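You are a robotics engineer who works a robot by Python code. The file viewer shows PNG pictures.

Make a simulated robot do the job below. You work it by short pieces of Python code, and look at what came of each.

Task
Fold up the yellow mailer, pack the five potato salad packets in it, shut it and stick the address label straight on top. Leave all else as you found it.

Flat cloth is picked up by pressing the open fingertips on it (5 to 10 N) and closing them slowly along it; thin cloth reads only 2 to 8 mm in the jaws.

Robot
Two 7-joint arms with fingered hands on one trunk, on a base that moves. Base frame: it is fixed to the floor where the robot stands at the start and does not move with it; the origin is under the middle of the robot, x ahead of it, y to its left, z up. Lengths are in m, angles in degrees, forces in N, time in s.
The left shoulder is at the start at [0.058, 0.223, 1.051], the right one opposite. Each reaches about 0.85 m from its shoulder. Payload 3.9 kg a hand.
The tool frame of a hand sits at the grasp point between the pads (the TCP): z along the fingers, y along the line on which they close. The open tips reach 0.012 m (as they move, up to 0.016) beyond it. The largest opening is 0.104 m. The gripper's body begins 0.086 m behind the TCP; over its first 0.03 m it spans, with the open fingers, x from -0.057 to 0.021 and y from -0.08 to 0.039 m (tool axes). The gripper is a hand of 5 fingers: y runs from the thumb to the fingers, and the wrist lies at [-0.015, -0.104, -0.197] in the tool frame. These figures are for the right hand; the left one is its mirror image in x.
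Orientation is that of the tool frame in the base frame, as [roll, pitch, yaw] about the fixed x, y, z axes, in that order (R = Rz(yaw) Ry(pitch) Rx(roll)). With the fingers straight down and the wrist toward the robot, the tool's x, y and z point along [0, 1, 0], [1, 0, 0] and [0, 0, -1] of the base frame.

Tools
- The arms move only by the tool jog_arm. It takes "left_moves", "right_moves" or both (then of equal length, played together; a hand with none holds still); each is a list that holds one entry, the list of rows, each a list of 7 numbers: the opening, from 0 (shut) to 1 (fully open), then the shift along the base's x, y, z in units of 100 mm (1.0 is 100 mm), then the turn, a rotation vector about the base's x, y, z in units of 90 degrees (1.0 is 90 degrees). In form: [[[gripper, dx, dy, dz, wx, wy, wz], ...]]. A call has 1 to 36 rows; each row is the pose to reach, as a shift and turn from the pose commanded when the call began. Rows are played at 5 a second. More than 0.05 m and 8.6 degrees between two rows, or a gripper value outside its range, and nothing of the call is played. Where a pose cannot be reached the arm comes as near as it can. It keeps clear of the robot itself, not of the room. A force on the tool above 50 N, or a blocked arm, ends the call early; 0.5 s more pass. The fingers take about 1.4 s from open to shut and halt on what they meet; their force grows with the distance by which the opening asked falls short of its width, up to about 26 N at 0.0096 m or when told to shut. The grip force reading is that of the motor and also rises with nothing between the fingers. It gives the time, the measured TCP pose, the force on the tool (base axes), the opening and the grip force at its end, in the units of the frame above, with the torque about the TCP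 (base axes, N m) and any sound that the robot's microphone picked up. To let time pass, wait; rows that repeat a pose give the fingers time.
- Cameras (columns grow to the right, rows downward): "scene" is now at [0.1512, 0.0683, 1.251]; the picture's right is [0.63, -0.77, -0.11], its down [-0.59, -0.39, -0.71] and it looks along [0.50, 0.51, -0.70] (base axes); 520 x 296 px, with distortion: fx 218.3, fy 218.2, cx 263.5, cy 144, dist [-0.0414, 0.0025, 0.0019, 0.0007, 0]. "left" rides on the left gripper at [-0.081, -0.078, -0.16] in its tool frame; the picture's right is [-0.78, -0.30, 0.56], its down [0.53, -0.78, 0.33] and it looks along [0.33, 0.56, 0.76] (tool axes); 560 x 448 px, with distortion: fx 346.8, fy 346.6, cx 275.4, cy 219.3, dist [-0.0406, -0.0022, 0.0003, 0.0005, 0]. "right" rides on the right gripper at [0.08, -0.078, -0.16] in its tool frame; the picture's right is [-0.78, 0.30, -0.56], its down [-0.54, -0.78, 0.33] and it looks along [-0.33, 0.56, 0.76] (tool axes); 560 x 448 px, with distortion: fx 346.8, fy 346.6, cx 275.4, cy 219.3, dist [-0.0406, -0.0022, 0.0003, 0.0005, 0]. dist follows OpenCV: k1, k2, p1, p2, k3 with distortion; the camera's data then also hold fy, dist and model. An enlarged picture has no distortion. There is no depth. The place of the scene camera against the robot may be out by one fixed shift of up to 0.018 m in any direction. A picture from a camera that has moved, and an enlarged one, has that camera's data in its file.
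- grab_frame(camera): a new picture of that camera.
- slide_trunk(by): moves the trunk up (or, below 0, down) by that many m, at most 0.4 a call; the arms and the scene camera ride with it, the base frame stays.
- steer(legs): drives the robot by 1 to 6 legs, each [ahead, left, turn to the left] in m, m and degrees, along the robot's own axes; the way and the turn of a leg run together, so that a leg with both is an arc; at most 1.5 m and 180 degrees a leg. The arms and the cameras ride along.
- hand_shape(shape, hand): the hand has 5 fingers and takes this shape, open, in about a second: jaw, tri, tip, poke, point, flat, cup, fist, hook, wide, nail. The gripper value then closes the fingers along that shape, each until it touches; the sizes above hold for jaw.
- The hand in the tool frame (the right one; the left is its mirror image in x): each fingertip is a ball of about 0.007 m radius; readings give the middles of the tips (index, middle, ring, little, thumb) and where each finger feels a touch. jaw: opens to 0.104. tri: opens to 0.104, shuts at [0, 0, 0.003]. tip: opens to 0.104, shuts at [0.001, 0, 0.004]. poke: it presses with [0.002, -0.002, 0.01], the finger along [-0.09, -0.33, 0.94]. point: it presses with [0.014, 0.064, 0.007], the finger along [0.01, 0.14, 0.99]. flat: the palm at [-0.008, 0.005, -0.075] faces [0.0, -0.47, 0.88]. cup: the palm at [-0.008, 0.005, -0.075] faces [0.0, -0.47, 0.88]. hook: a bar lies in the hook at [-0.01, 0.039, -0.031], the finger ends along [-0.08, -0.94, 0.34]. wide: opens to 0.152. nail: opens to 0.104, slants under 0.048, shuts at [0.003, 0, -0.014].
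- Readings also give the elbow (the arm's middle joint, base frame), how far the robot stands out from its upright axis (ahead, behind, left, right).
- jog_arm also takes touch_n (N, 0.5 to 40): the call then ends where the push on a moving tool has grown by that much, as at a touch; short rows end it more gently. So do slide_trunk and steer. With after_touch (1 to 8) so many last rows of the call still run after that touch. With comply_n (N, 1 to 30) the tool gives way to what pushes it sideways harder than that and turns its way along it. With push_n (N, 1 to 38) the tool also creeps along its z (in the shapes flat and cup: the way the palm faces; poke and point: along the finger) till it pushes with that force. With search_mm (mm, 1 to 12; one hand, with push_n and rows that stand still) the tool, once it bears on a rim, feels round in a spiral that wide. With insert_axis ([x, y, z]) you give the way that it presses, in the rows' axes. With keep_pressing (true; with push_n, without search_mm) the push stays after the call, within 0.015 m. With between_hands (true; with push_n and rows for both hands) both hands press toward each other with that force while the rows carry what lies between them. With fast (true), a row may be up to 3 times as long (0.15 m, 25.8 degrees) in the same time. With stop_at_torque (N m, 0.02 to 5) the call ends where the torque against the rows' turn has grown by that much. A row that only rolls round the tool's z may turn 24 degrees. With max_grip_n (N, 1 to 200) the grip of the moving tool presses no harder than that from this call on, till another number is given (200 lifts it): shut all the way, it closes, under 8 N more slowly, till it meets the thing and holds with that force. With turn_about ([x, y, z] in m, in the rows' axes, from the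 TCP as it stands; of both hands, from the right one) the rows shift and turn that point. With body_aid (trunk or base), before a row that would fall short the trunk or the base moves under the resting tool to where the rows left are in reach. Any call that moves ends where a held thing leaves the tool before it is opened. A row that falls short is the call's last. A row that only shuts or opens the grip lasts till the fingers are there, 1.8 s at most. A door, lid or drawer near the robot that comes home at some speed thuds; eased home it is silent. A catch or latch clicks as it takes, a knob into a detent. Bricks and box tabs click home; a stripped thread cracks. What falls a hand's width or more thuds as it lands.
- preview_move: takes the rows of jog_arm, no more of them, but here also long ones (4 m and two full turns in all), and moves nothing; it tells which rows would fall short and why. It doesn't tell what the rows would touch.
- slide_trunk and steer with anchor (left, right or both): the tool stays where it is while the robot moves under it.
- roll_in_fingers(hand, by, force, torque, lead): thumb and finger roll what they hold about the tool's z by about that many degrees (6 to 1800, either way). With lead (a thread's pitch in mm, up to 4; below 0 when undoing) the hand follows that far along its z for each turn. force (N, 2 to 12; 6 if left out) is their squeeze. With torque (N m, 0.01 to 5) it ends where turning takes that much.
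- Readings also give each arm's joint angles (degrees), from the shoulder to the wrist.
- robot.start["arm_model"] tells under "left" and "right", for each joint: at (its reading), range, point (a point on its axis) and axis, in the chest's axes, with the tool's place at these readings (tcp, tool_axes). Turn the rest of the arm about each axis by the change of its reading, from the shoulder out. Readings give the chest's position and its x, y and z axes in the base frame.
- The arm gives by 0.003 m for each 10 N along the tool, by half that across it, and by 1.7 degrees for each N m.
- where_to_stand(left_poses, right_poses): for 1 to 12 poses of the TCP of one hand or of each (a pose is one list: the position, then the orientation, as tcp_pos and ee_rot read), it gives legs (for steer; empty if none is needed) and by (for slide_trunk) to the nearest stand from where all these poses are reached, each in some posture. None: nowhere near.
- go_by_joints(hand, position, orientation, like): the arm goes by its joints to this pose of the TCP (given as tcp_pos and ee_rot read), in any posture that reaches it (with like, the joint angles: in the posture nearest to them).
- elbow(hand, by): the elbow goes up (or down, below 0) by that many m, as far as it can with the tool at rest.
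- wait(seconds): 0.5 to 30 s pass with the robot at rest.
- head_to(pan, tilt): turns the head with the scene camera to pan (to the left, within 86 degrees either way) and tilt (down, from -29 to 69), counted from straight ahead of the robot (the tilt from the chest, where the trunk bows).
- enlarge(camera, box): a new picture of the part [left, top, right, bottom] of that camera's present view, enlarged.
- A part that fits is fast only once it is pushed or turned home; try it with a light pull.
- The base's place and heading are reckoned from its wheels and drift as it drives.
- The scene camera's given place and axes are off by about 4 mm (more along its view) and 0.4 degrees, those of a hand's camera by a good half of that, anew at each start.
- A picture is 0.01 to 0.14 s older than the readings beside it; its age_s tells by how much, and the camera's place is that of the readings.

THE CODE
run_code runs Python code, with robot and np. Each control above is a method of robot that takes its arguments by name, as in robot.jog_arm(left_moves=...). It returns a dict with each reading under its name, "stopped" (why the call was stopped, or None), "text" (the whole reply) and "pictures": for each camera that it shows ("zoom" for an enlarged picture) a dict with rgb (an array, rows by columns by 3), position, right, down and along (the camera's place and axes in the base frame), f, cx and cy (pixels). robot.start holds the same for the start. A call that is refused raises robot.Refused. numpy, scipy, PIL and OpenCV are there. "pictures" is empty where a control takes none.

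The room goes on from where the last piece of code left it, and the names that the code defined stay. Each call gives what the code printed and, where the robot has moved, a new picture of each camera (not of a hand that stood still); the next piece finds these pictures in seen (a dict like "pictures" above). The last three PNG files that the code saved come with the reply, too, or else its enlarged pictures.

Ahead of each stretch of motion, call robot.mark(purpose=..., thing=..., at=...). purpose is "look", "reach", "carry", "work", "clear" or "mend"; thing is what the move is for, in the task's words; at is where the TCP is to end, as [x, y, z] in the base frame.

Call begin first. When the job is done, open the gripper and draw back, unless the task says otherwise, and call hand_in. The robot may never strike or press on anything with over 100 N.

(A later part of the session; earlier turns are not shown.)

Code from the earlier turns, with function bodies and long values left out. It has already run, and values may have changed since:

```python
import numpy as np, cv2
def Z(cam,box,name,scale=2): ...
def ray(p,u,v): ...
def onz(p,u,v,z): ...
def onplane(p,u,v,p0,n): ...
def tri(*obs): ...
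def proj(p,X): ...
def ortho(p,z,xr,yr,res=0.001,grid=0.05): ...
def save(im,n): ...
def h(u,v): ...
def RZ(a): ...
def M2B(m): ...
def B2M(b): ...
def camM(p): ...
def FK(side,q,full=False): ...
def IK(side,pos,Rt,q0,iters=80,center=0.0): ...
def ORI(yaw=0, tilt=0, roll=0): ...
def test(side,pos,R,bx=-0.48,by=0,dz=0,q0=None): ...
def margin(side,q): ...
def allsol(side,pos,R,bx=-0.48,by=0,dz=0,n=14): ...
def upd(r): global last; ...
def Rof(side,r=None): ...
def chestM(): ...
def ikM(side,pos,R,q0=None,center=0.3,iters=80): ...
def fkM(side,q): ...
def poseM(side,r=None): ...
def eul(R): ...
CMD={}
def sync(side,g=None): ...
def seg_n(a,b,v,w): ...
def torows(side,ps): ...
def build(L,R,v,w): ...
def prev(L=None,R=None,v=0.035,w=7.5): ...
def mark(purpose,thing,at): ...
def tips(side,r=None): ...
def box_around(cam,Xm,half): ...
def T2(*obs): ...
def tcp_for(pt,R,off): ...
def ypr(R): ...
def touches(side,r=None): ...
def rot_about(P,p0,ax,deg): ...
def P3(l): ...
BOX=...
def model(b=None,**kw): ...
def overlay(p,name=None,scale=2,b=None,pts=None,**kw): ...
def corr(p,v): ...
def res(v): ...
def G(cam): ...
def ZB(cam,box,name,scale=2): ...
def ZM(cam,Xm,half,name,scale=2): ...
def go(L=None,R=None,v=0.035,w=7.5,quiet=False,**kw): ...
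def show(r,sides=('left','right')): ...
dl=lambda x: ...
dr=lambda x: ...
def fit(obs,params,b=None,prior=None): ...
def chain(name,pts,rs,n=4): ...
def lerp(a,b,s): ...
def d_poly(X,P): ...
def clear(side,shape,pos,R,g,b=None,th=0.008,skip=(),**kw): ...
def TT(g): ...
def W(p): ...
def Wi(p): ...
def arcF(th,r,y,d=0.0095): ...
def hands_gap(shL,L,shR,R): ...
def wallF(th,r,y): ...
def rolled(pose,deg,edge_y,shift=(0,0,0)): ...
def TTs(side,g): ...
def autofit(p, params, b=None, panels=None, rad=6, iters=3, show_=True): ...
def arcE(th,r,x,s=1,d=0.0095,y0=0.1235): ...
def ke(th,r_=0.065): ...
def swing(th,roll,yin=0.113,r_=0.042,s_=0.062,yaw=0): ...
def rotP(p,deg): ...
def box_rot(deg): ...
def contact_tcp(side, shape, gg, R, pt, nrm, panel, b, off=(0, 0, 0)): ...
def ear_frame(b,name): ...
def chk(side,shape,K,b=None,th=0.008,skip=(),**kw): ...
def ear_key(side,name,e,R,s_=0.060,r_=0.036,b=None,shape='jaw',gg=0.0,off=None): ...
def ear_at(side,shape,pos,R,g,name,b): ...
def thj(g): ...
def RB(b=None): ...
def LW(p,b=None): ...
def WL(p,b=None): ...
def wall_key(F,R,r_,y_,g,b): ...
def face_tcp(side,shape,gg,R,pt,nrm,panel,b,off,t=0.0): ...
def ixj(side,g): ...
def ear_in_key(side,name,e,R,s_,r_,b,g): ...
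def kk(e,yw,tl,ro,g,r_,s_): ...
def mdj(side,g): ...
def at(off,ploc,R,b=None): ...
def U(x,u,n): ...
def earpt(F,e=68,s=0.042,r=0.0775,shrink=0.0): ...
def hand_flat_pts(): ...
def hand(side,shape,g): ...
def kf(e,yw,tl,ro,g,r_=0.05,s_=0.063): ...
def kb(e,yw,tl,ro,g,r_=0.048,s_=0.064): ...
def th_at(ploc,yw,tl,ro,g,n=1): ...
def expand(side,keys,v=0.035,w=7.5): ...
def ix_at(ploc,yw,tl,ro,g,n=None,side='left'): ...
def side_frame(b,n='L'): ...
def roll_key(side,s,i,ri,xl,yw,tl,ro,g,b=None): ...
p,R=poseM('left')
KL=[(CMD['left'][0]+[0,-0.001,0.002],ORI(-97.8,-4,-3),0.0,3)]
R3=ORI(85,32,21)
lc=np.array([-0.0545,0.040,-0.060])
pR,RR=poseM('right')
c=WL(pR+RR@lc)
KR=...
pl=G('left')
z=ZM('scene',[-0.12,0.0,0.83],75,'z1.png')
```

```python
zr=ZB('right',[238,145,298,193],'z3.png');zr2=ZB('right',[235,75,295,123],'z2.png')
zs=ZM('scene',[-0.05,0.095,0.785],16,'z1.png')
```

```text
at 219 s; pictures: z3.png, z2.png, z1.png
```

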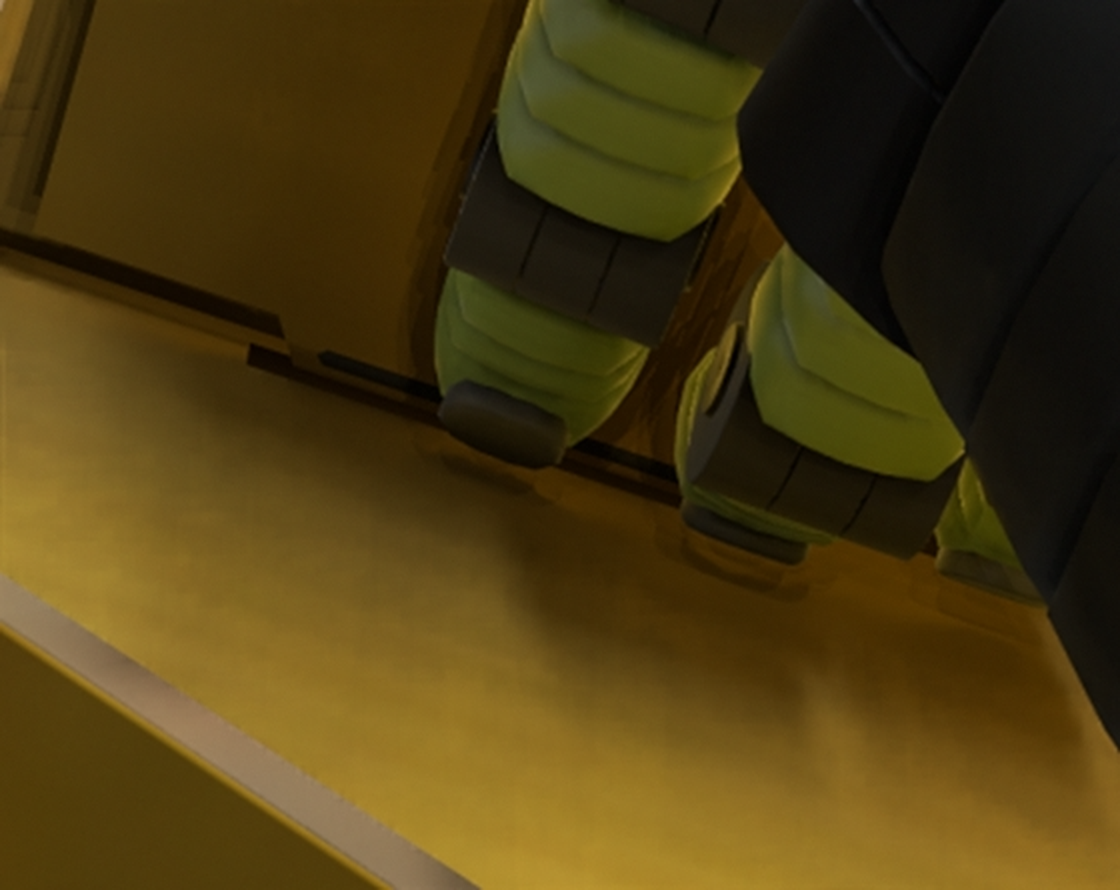

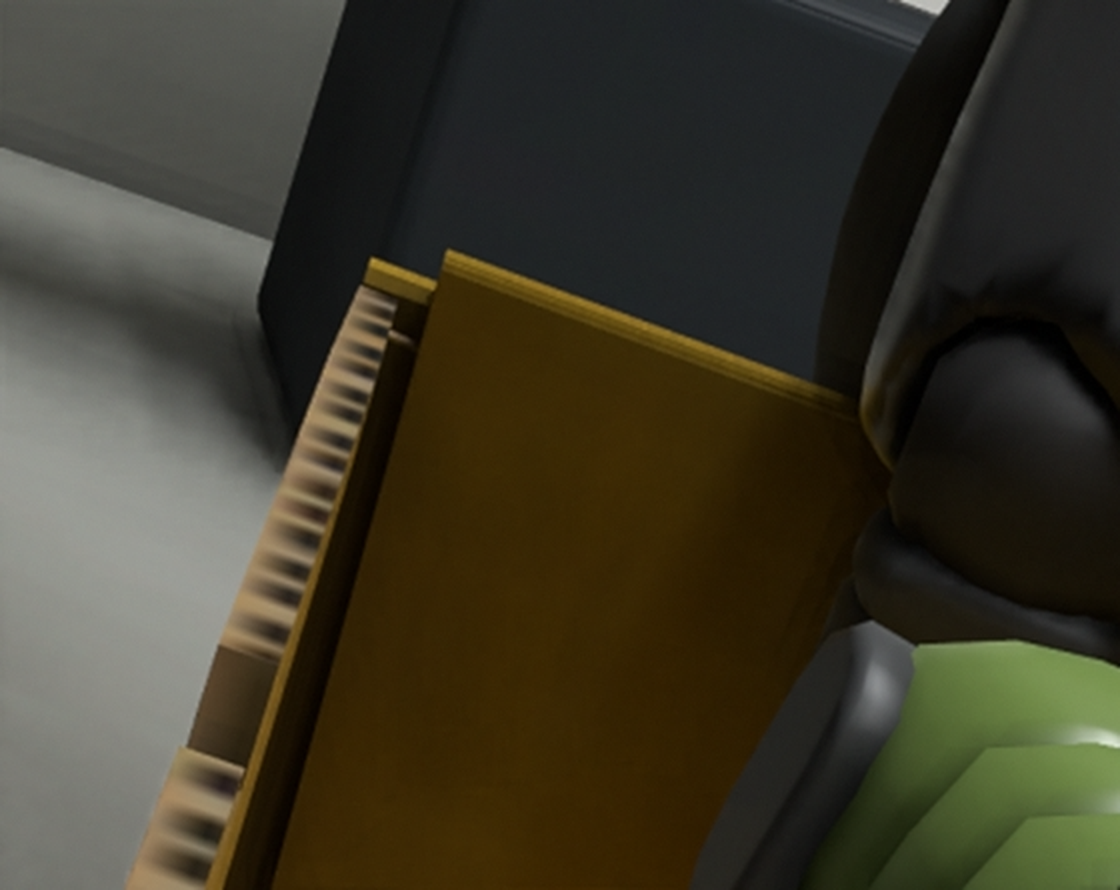

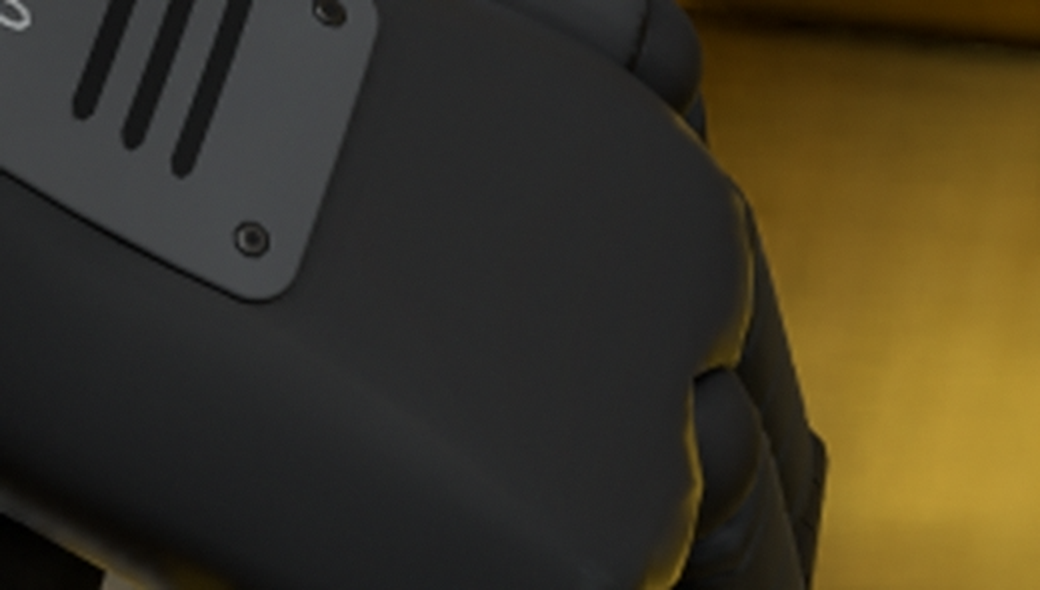

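```python
KL=[(None,None,0.0,2),(CMD['left'][0]+[0,0,-0.011],ORI(-97.8,-9,1),0.0,3),(None,None,0.0,2)]
mark('work','left inner wall of the yellow mailer',KL[1][0])
r=go(L=KL,max_grip_n=20)
zr=ZB('right',[238,145,298,193],'z3.png')
```

```text
off left [ 0.0009 -0.0001  0.0127] 0.7
t 220.8 stopped None
left M [-0.1214  0.1057  0.7947] [-97.7, -8.3, 1.0] F [-3.9  4.3 25.7] open 0.0048 grip 19.9 q [44, 36, -54, 105, 73, -80, -46]
   index [-0.1289  0.1018  0.7909] thumb [-0.1209  0.1186  0.7942]
   touch left [[-0.1277, 0.1046, 0.7879], [-0.1105, 0.1038, 0.7906], [-0.095, 0.1012, 0.7949], None, [-0.121, 0.1135, 0.7936]]
   touch right [None, None, None, [-0.0878, -0.1517, 0.8595], None]
  > left_mean force: [-6.23, 2.44, 25.94]
  > right_mean force: [0.63, 0.11, 5.06]
at 221 s; pictures: scene, right, left, z3.png
```

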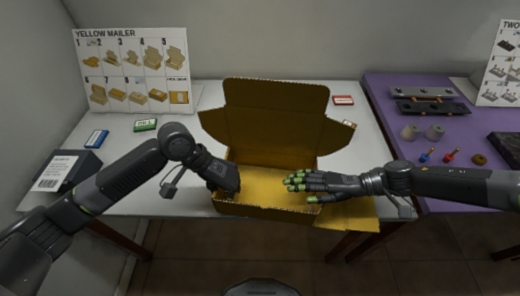

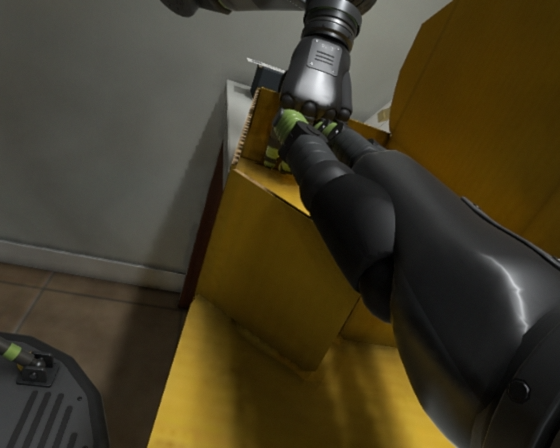

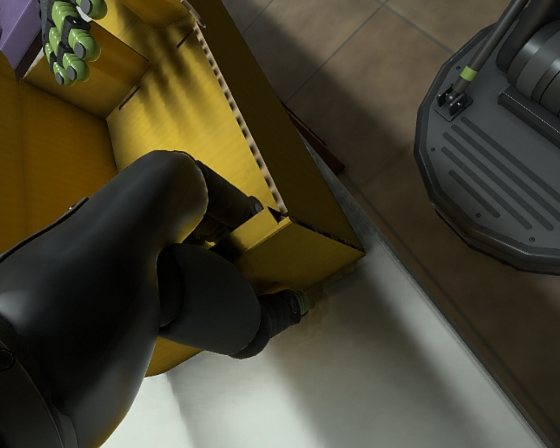

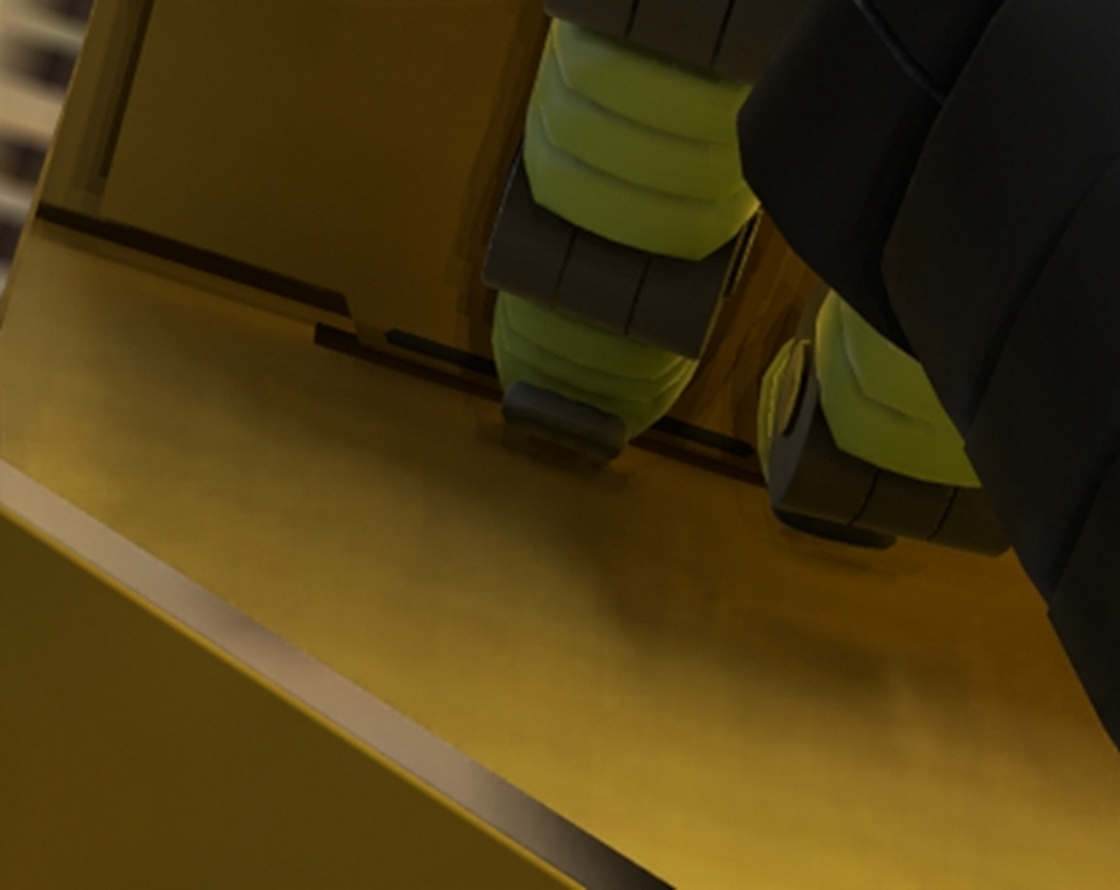

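```python
BOX.update(x=-0.1045,y=-0.0185,yaw=-7.9,B=90,F=90,sL=90,iL=178,eFL=90,eBL=90,eBR=88,eFR=62)
def hand_poke_pts():
    S=[]
    S+=chain('ix',[(0.002,0.0003,0.0034),(0.004,0.008,-0.015),(0.006,0.026,-0.038),(0.008,0.028,-0.080)],[.007,.0075,.0085,.010])
    for k,(x,mz) in zip('mrl',((-0.011,-0.083),(-0.029,-0.086),(-0.046,-0.090))):
        S+=chain(k,[(x,-0.012,-0.058),(x,-0.008,-0.036),(x,0.014,-0.038),(x,0.028,mz)],[.007,.008,.009,.010])
    S+=chain('th',[(0,-0.022,-0.025),(0.003,-0.036,-0.042),(0.004,-0.040,-0.065),(0.003,-0.040,-0.092)],[.0075,.0085,.011,.018])
    for x in(0.006,-0.016,-0.040): S+=chain('palm',[(x,.018,-.090),(x*0.7-.005,-.045,-.128)],[.017,.024],4)
    S+=chain('wrist',[(-.015,-.055,-.133),(-.015,-.104,-.197)],[.034,.048],3)
    S+=chain('cam',[(.081,-.080,-.163),(.03,-.095,-.18)],[.026,.010],3)
    return S
_hand2=hand
def hand(side,shape,g):
    if shape!='poke': return _hand2(side,shape,g)
    S=hand_poke_pts();m=np.array([1 if side=='right' else -1,1,1])
    return [n for n,p,r in S],np.array([p*m for n,p,r in S]),np.array([r for n,p,r in S])
PK={'right':np.array([0.002,0.0003,0.0034]),'left':np.array([-0.002,0.0003,0.0034])}
pLn=poseM('left')[0]
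Mq={k:v for k,v in model().items() if k in('lid','dL','dR','back','front','tuck','eFR','eBR')}
def mincl(side,shape,p,R,g,Mq=Mq):
    N,P,r=hand(side,shape,g);X=P@R.T+p
    best=min(((d_poly(X,Q)-r).min(),k) for k,Q in Mq.items());return best
res=[]
for xl,lros in((-0.068,(-12,-6)),(0.03,(6,12)),(0.045,(6,12)),(0.058,(6,12))):
  for lro in lros:
    Lh=(pLn,ORI(-97.8,-3,lro),0.08)
    for yw in (20,35,50,65,80):
      for tl in (20,35,50):
        for ro in (-20,0,20,35):
            R=ORI(yw,tl,ro);p=LW((xl,0.1205,0.092))-R@PK['right']
            gap=hands_gap('jaw',Lh,'poke',(p,R,0))[2];c,k=mincl('right','poke',p,R,0)
            v=R@np.array([-0.006,-0.028,0.083]);lever=np.hypot(v[0],v[1])
            res.append((min(gap,c*1000),xl,lro,yw,tl,ro,gap,round(c*1000),k,round(lever,3)))
res.sort(reverse=True)
for x in res[:25]: print(x)
print([x for x in res if x[-1]<0.04][:10])
```

```text
(np.float64(9.838644723699861), -0.068, -6, 65, 35, -20, 13, 10, 'front', np.float64(0.042))
(np.float64(9.838644723699861), -0.068, -6, 50, 35, -20, 18, 10, 'front', np.float64(0.042))
(np.float64(9.838644723699861), -0.068, -6, 50, 20, -20, 12, 10, 'front', np.float64(0.036))
(np.float64(9.838644723699861), -0.068, -6, 35, 50, 0, 19, 10, 'front', np.float64(0.046))
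(np.float64(9.838644723699861), -0.068, -6, 35, 50, -20, 19, 10, 'front', np.float64(0.055))
(np.float64(9.838644723699861), -0.068, -6, 35, 35, 0, 15, 10, 'front', np.float64(0.025))
(np.float64(9.838644723699861), -0.068, -6, 35, 35, -20, 19, 10, 'front', np.float64(0.042))
(np.float64(9.838644723699861), -0.068, -6, 35, 20, -20, 13, 10, 'front', np.float64(0.036))
(np.float64(9.838644723699861), -0.068, -6, 20, 50, 0, 19, 10, 'front', np.float64(0.046))
(np.float64(9.838644723699861), -0.068, -6, 20, 50, -20, 19, 10, 'front', np.float64(0.055))
(np.float64(9.838644723699861), -0.068, -6, 20, 35, 20, 14, 10, 'front', np.float64(0.034))
(np.float64(9.838644723699861), -0.068, -6, 20, 35, 0, 18, 10, 'front', np.float64(0.025))
(np.float64(9.838644723699861), -0.068, -6, 20, 35, -20, 19, 10, 'front', np.float64(0.042))
(np.float64(9.838644723699861), -0.068, -6, 20, 20, 0, 10, 10, 'front', np.float64(0.006))
(np.float64(9.838644723699861), -0.068, -12, 80, 35, -20, 10, 10, 'front', np.float64(0.042))
(np.float64(9.838644723699861), -0.068, -12, 80, 20, -20, 10, 10, 'front', np.float64(0.036))
(np.float64(9.838644723699861), -0.068, -12, 65, 35, -20, 18, 10, 'front', np.float64(0.042))
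(np.float64(9.838644723699861), -0.068, -12, 65, 20, -20, 14, 10, 'front', np.float64(0.036))
(np.float64(9.838644723699861), -0.068, -12, 50, 35, 0, 12, 10, 'front', np.float64(0.025))
(np.float64(9.838644723699861), -0.068, -12, 50, 35, -20, 25, 10, 'front', np.float64(0.042))
(np.float64(9.838644723699861), -0.068, -12, 50, 20, -20, 19, 10, 'front', np.float64(0.036))
(np.float64(9.838644723699861), -0.068, -12, 35, 50, 0, 25, 10, 'front', np.float64(0.046))
(np.float64(9.838644723699861), -0.068, -12, 35, 50, -20, 28, 10, 'front', np.float64(0.055))
(np.float64(9.838644723699861), -0.068, -12, 35, 35, 20, 10, 10, 'front', np.float64(0.034))
(np.float64(9.838644723699861), -0.068, -12, 35, 35, 0, 20, 10, 'front', np.float64(0.025))
[(np.float64(9.838644723699861), -0.068, -6, 50, 20, -20, 12, 10, 'front', np.float64(0.036)), (np.float64(9.838644723699861), -0.068, -6, 35, 35, 0, 15, 10, 'front', np.float64(0.025)), (np.float64(9.838644723699861), -0.068, -6, 35, 20, -20, 13, 10, 'front', np.float64(0.036)), (np.float64(9.838644723699861), -0.068, -6, 20, 35, 20, 14, 10, 'front', np.float64(0.034)), (np.float64(9.838644723699861), -0.068, -6, 20, 35, 0, 18, 10, 'front', np.float64(0.025)), (np.float64(9.838644723699861), -0.068, -6, 20, 20, 0, 10, 10, 'front', np.float64(0.006)), (np.float64(9.838644723699861), -0.068, -12, 80, 20, -20, 10, 10, 'front', np.float64(0.036)), (np.float64(9.838644723699861), -0.068, -12, 65, 20, -20, 14, 10, 'front', np.float64(0.036)), (np.float64(9.838644723699861), -0.068, -12, 50, 35, 0, 12, 10, 'front', np.float64(0.025)), (np.float64(9.838644723699861), -0.068, -12, 50, 20, -20, 19, 10, 'front', np.float64(0.036))]
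at 221 s; pictures: none, as the robot has not moved
```

```python
pLn=poseM('left')[0]
KL=[(pLn+[0,0.0003,-0.001],ORI(-97.8,-3,-5),0.0,3)]
KR=[(CMD['right'][0]+[-0.002,0.004,0.028],ORI(82,32,15),1.0,1),(LW((-0.06,-0.075,0.112)),ORI(70,30,0),1.0,3)]
Rk=ORI(55,28,-17);pk=at(PK['right'],(-0.068,0.1205,0.105),Rk)
r=prev(L=KL,R=KR+[(pk,Rk,1.0)])
print(clear('right','poke',KR[1][0],KR[1][1],0,th=0.02),hands_gap('jaw',KL[0][:3],'flat',KR[1][:3]))
if 'every row' in r['text']:
    mark('reach','top of the left inner wall',pk)
    r=go(L=KL,R=KR,max_grip_n=18)
    if not r['stopped']:
        r=upd(robot.hand_shape(shape='poke',hand='right'));show(r,['right'])
    pr=G('right');overlay(pr,'o_r.png');z=ZM('scene',[-0.12,0.0,0.83],75,'z1.png');overlay(z,'z1.png')
```

```text
10 rows: right hand would fall short: row 10 (row 10: the arm would meet the other arm; short by 0.033 m and 4.0 degrees; the last pose is in reach with the trunk moved by 0.05 m; with body_aid the robot looks for a place from which the rows are in reach)
left fingertips at the last pose, as now bent (base frame): [[0.47, 0.261, 0.791], [0.487, 0.264, 0.79], [0.503, 0.269, 0.792], [0.518, 0.274, 0.802], [0.47, 0.279, 0.792]]
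right fingertips at the last pose, as now bent (base frame): [[0.426, 0.331, 0.953], [0.448, 0.339, 0.959], [0.467, 0.326, 0.967], [0.483, 0.298, 0.975], [0.389, 0.291, 0.946]]
{} ('palmtip', 'mtip', 101)
at 221 s; pictures: scene
```

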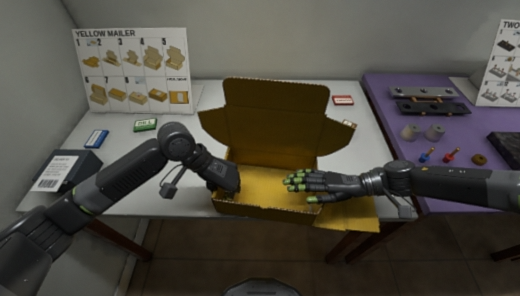

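```python
r=prev(L=KL,R=KR)
if 'every row' in r['text']:
    mark('reach','top of the left inner wall',pk)
    r=go(L=KL,R=KR,max_grip_n=18)
    if not r['stopped']:
        r=upd(robot.hand_shape(shape='poke',hand='right'));show(r,['right'])
    pr=G('right');overlay(pr,'o_r.png');z=ZM('scene',[-0.12,0.0,0.83],75,'z1.png');overlay(z,'z1.png')
    for ori in((55,28,-17),(45,30,-15),(35,35,-10),(60,30,-28),(45,35,-25)):
        Rk=ORI(*ori);pk=at(PK['right'],(-0.068,0.1205,0.084),Rk);print(ori);prev(R=[(pk+[0,0,0.025],Rk,1.0),(pk,Rk,1.0,2)])
```

```text
4 rows: every row is in reach
left fingertips at the last pose, as now bent (base frame): [[0.47, 0.261, 0.791], [0.487, 0.264, 0.79], [0.503, 0.269, 0.792], [0.518, 0.274, 0.802], [0.47, 0.279, 0.792]]
right fingertips at the last pose, as now bent (base frame): [[0.49, 0.141, 0.965], [0.511, 0.155, 0.966], [0.534, 0.147, 0.966], [0.558, 0.124, 0.968], [0.465, 0.093, 0.965]]
  off right [-0.0006 -0.      0.0031] 0.3
t 222.6 stopped None
left M [-0.122   0.1049  0.7942] [-97.8, -3.1, -4.9] F [-0.4  0.3  4.4] open 0.0047 grip 18.2 q [43, 36, -51, 100, 82, -81, -49]
   index [-0.1291  0.0989  0.7906] thumb [-0.1214  0.1175  0.7915]
right M [-0.1749 -0.0846  0.8981] [70.2, 29.9, -0.1] F [0.2 0.  0. ] open 0.0001 grip 0.1 q [91, 68, -121, 132, -9, 0, 75]
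   index [-0.1611 -0.014   0.9668] thumb [-0.205  -0.0468  0.9668]
   touch left [[-0.1287, 0.1032, 0.7906], [-0.1115, 0.1018, 0.7901], [-0.0964, 0.1001, 0.7923], [-0.0799, 0.0973, 0.8023], [-0.1217, 0.1119, 0.7913]]
t 223.5 stopped None
right M [-0.1751 -0.0846  0.898 ] [70.2, 29.9, -0.1] F [ 0.2 -0.2  0. ] open 0.0001 grip 0.1 q [91, 68, -121, 132, -9, 0, 75]
   index [-0.1762 -0.0805  0.8952] thumb [-0.191  -0.0982  0.9314]
   touch left [[-0.1288, 0.1022, 0.7903], [-0.1116, 0.1016, 0.7898], [-0.0956, 0.0993, 0.7919], [-0.0797, 0.0977, 0.803], [-0.1227, 0.1124, 0.7914]]
(55, 28, -17)
8 rows: every row is in reach
right fingertips at the last pose, as now bent (base frame): [[0.443, 0.258, 0.866], [0.438, 0.231, 0.905], [0.45, 0.222, 0.916], [0.461, 0.216, 0.923], [0.421, 0.241, 0.898]]
(45, 30, -15)
8 rows: every row is in reach
right fingertips at the last pose, as now bent (base frame): [[0.443, 0.258, 0.866], [0.435, 0.231, 0.904], [0.445, 0.219, 0.914], [0.456, 0.211, 0.921], [0.42, 0.243, 0.898]]
(35, 35, -10)
8 rows: every row is in reach
right fingertips at the last pose, as now bent (base frame): [[0.443, 0.258, 0.866], [0.432, 0.228, 0.902], [0.441, 0.214, 0.91], [0.45, 0.203, 0.915], [0.419, 0.243, 0.898]]
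(60, 30, -28)
8 rows: every row is in reach
right fingertips at the last pose, as now bent (base frame): [[0.443, 0.258, 0.866], [0.433, 0.23, 0.903], [0.443, 0.222, 0.916], [0.454, 0.217, 0.926], [0.417, 0.238, 0.894]]
(45, 35, -25)
8 rows: every row is in reach
right fingertips at the last pose, as now bent (base frame): [[0.443, 0.258, 0.866], [0.428, 0.23, 0.902], [0.437, 0.218, 0.913], [0.446, 0.21, 0.922], [0.414, 0.242, 0.893]]
at 223 s; pictures: scene, right, left, o_r.png, z1.png
```

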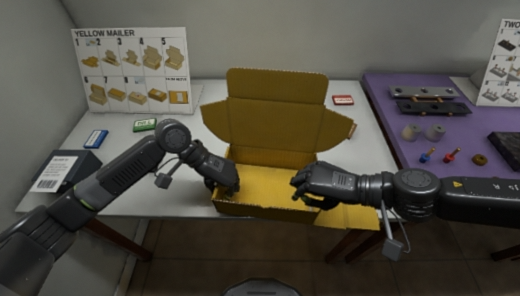

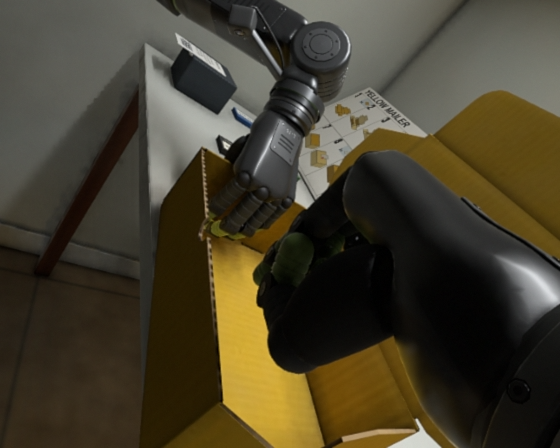

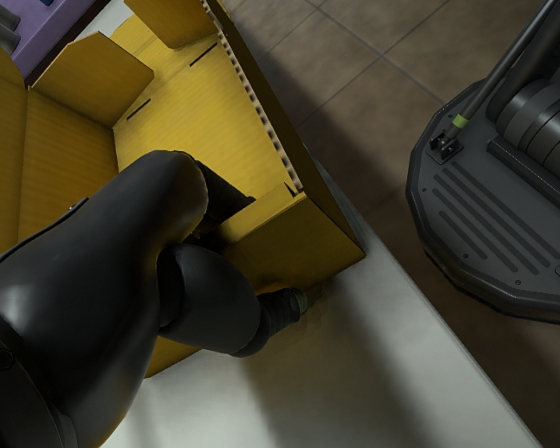

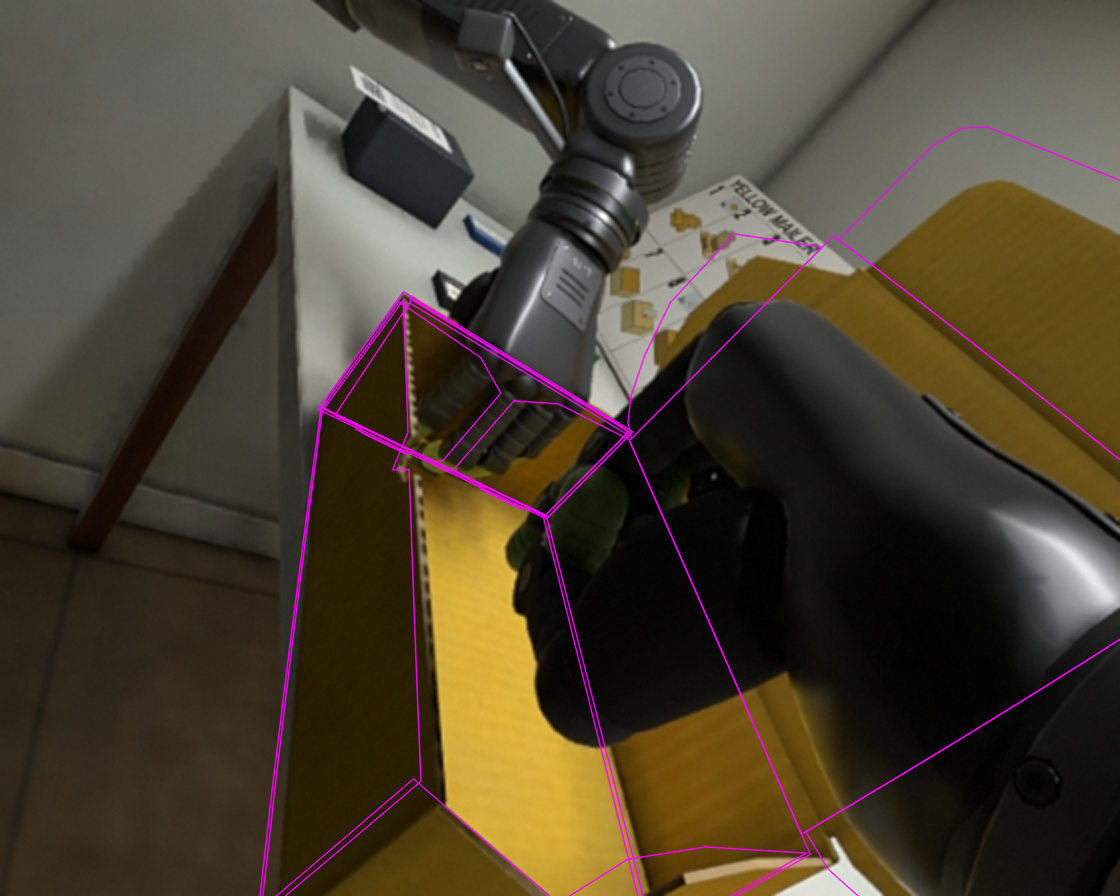

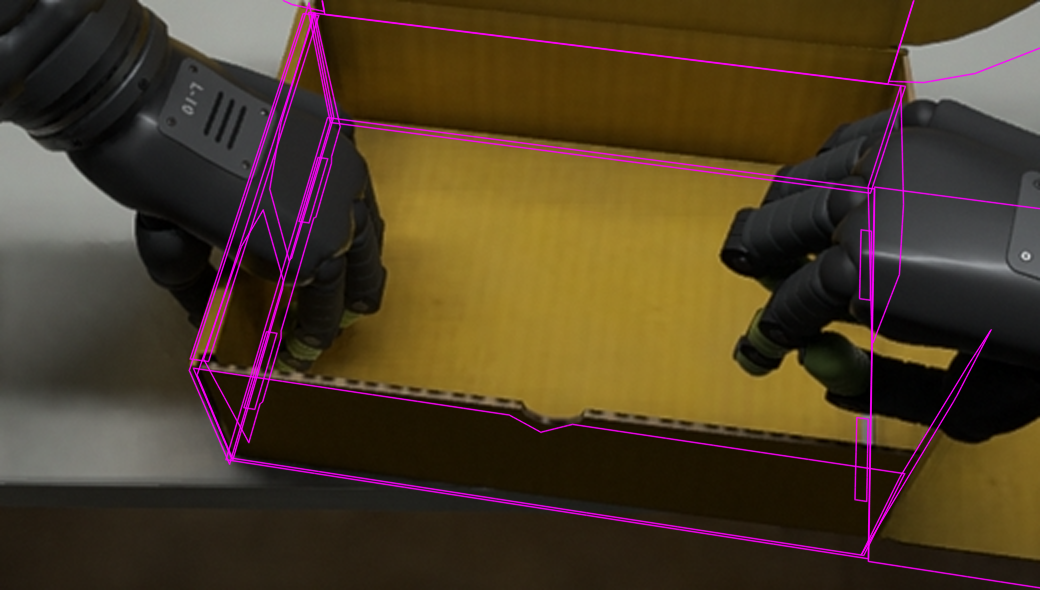

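```python
import inspect
for c in ['scene','left','right']:
    p=G(c)
print(BOX)
```

```text
{'x': -0.1045, 'y': -0.0185, 'yaw': -7.9, 'z': 0.783, 'pitch': 0.0, 'roll': 0.0, 'F': 90, 'B': 90, 'eFL': 90, 'eFR': 62, 'eBL': 90, 'eBR': 88, 'sL': 90, 'sR': 0, 'iL': 178, 'iR': 0, 'lid': 0, 'dL': 0, 'dR': 0, 'tuck': 0}
at 223 s; pictures: none, as the robot has not moved
```

```python
for c in ['scene','left','right']:
    p=G(c); overlay(p,c+'.png')
```

```text
at 223 s; pictures: scene.png, left.png, right.png
```

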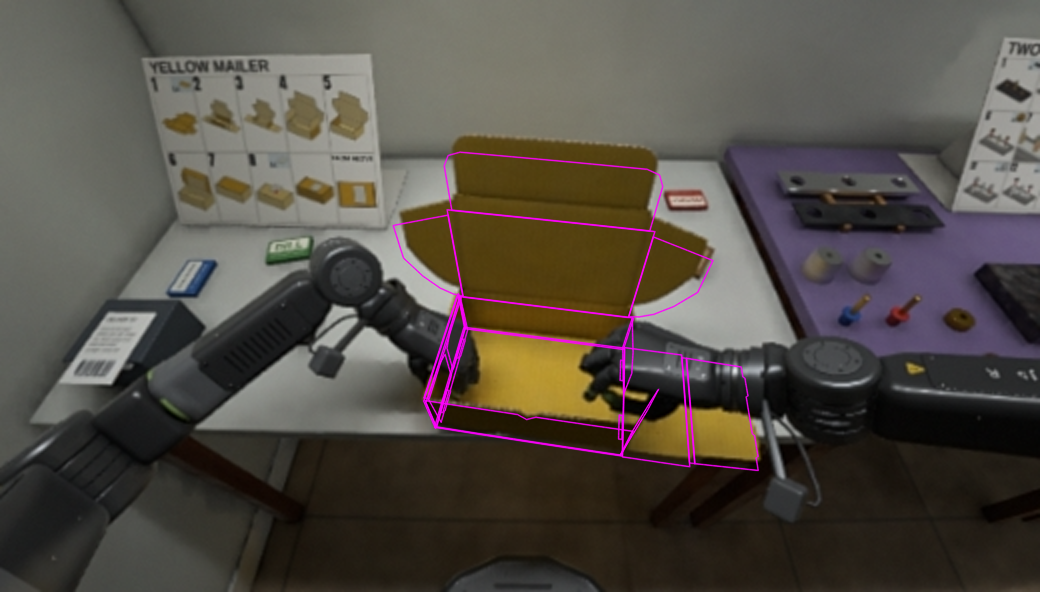

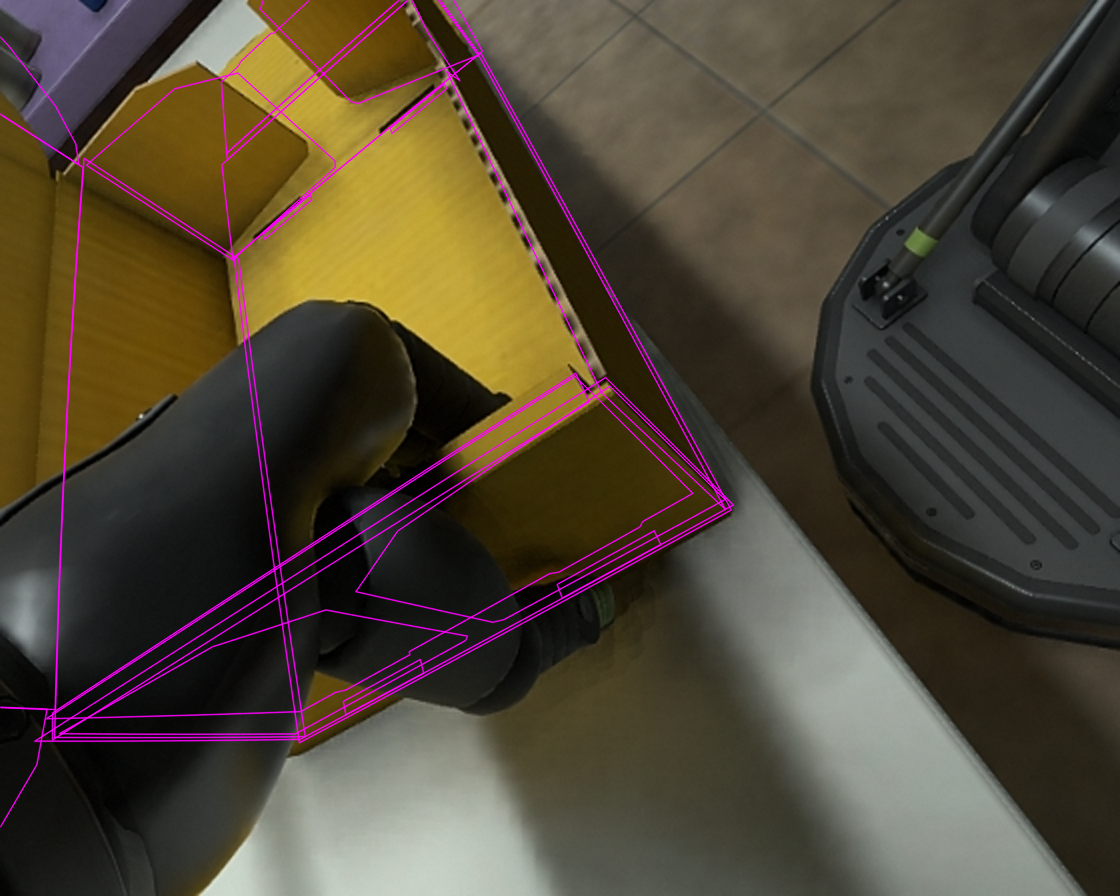

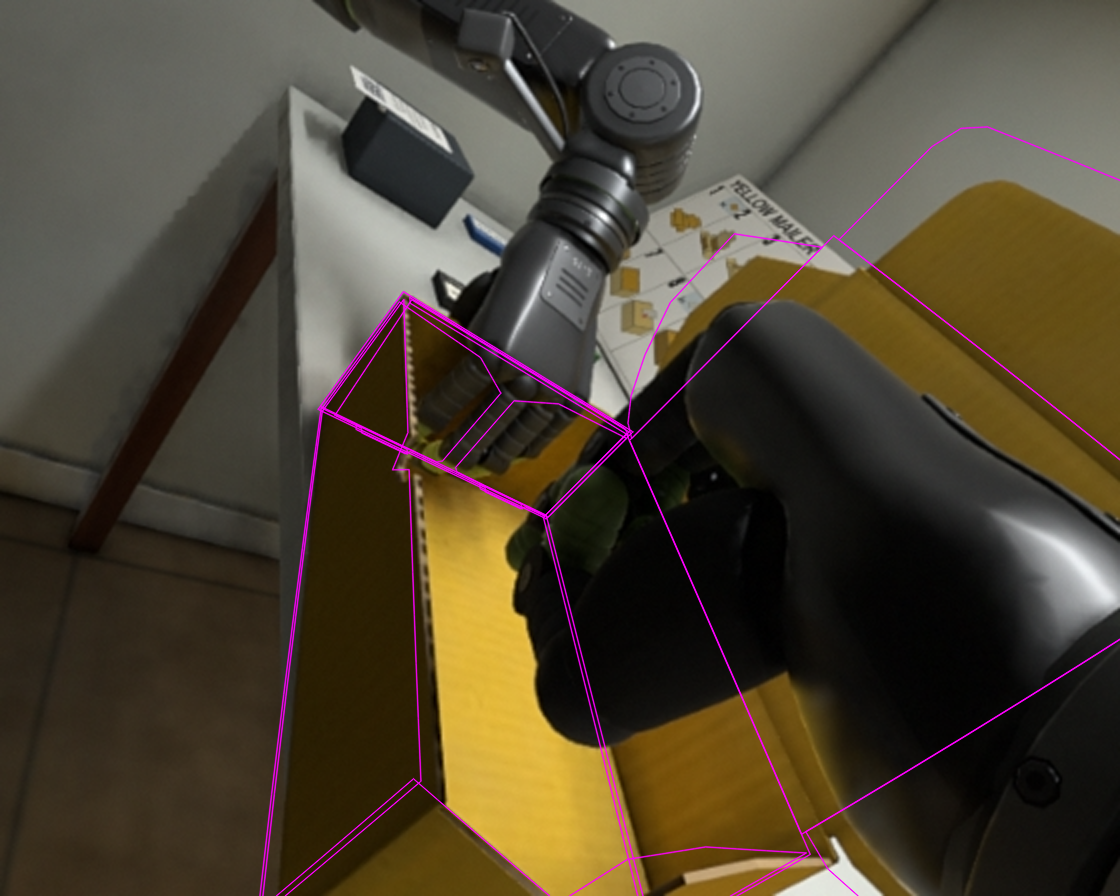

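```python
z1=ZB('left',[10,0,270,208],'z1.png')
z2=ZB('left',[210,140,390,284],'z2.png')
z3=ZB('right',[140,120,340,280],'z3.png')
```

```text
at 223 s; pictures: z1.png, z2.png, z3.png
```

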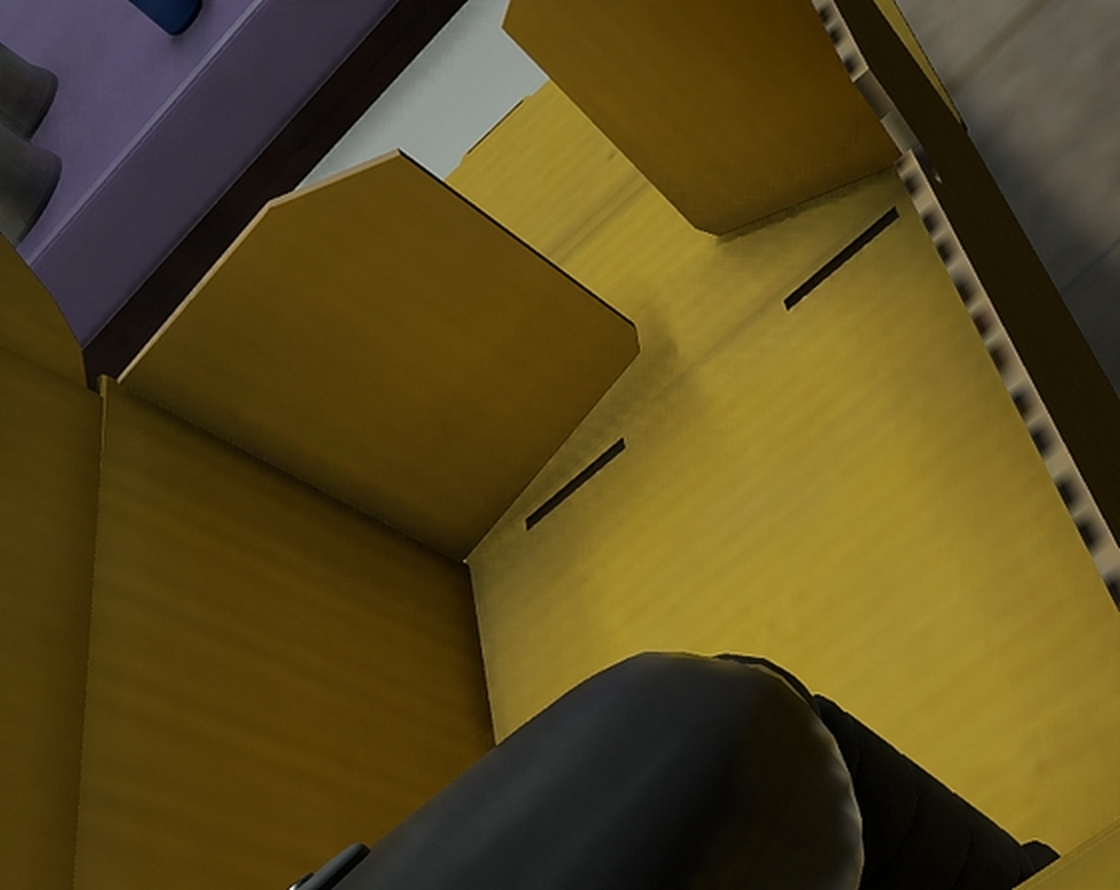

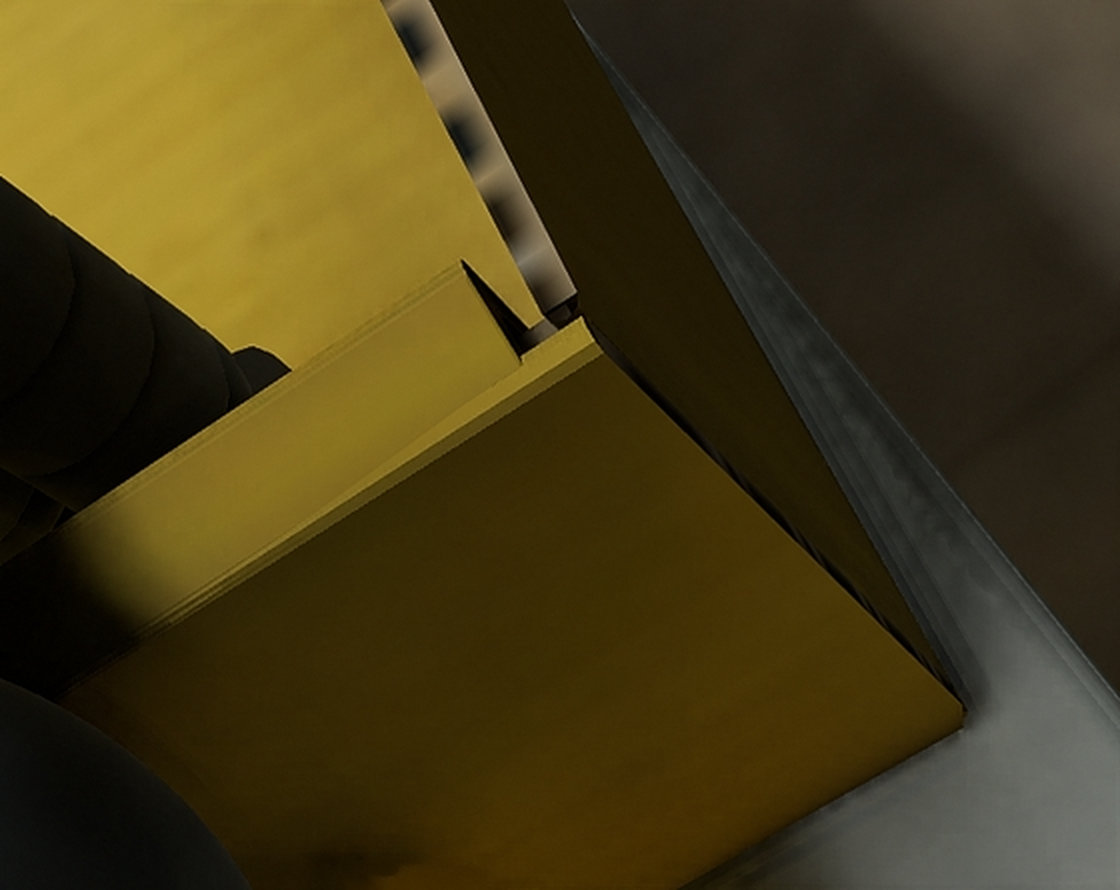

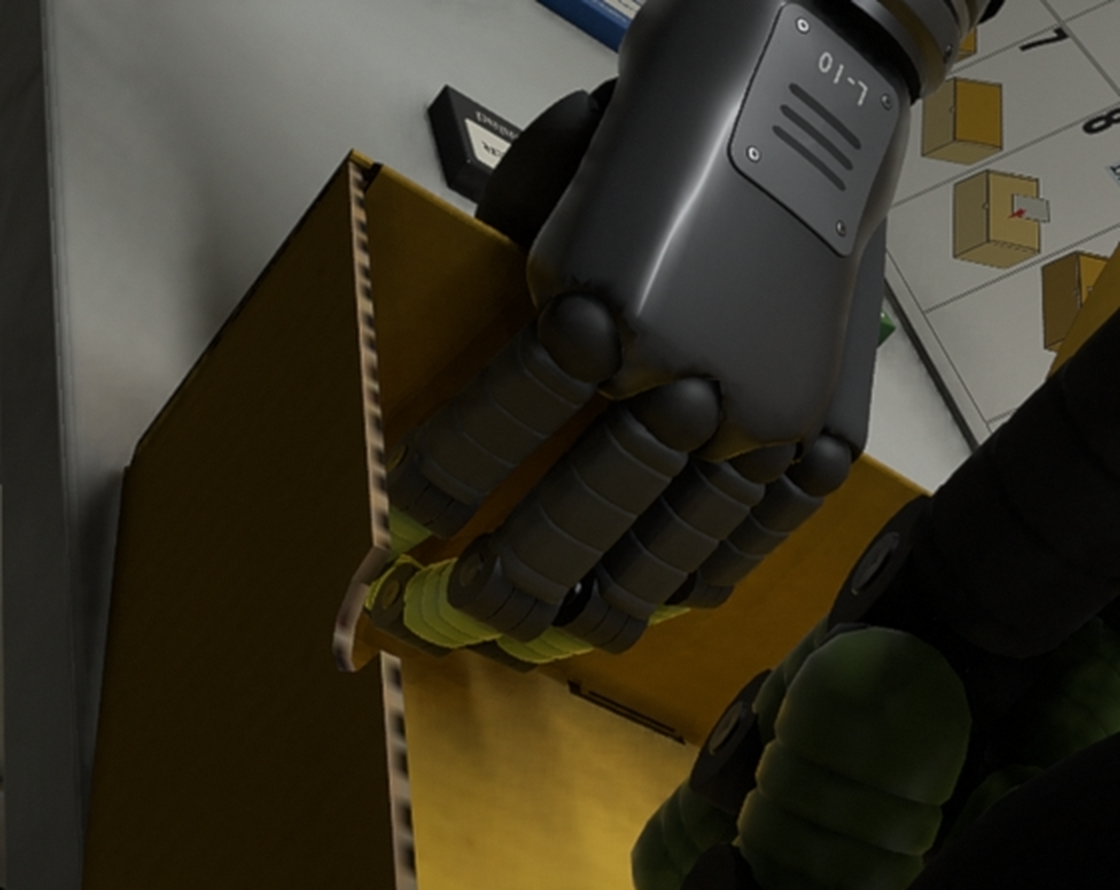

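```python
m=model()
print(m['slotBR'].round(3)); 
obs=[(z1,(529,529),'slotBR',1),(z1,(626,446),'slotBR',0),(z1,(789,309),'slotFR',0),(z1,(899,215),'slotFR',1),(z1,(466,562),'bottom',1),
     (z1,(103,378),'back',2),(z1,(400,151),'eBR',3),(z1,(270,205),'eBR',4),(z1,(718,235),'eFR',1),(z2,(965,720),'bottom',3),(z2,(565,300),'front',1),(z3,(354,155),'front',1),(z3,(130,465),'bottom',3),(z1,(503,27),'eFR',3)]
o=fit(obs,['x','y','yaw','B','F','eBR','eFR'])
b2={**BOX,**o}
overlay(z1,'z1.png',b=b2);overlay(z2,'z2.png',b=b2);overlay(z3,'z3.png',b=b2)
```

```text
[[-0.095 -0.141  0.783]
 [-0.061 -0.145  0.783]
 [-0.062 -0.15   0.783]
 [-0.095 -0.145  0.783]]
{'x': -0.1022, 'y': -0.0196, 'yaw': -7.2522, 'B': 82.9099, 'F': 88.186, 'eBR': 77.8916, 'eFR': 60.267} res [  3.7   2.8   3.5   3.6   3.8   3.3   4.    3.8   4.    4.7   8.3   6.9
  -1.8   0.2   2.4   0.2   1.6   2.5 -11.9 -11.1   4.    5.9  -5.8   5.5
  -2.6   2.7   6.9   0.6]
at 223 s; pictures: z1.png, z2.png, z3.png
```

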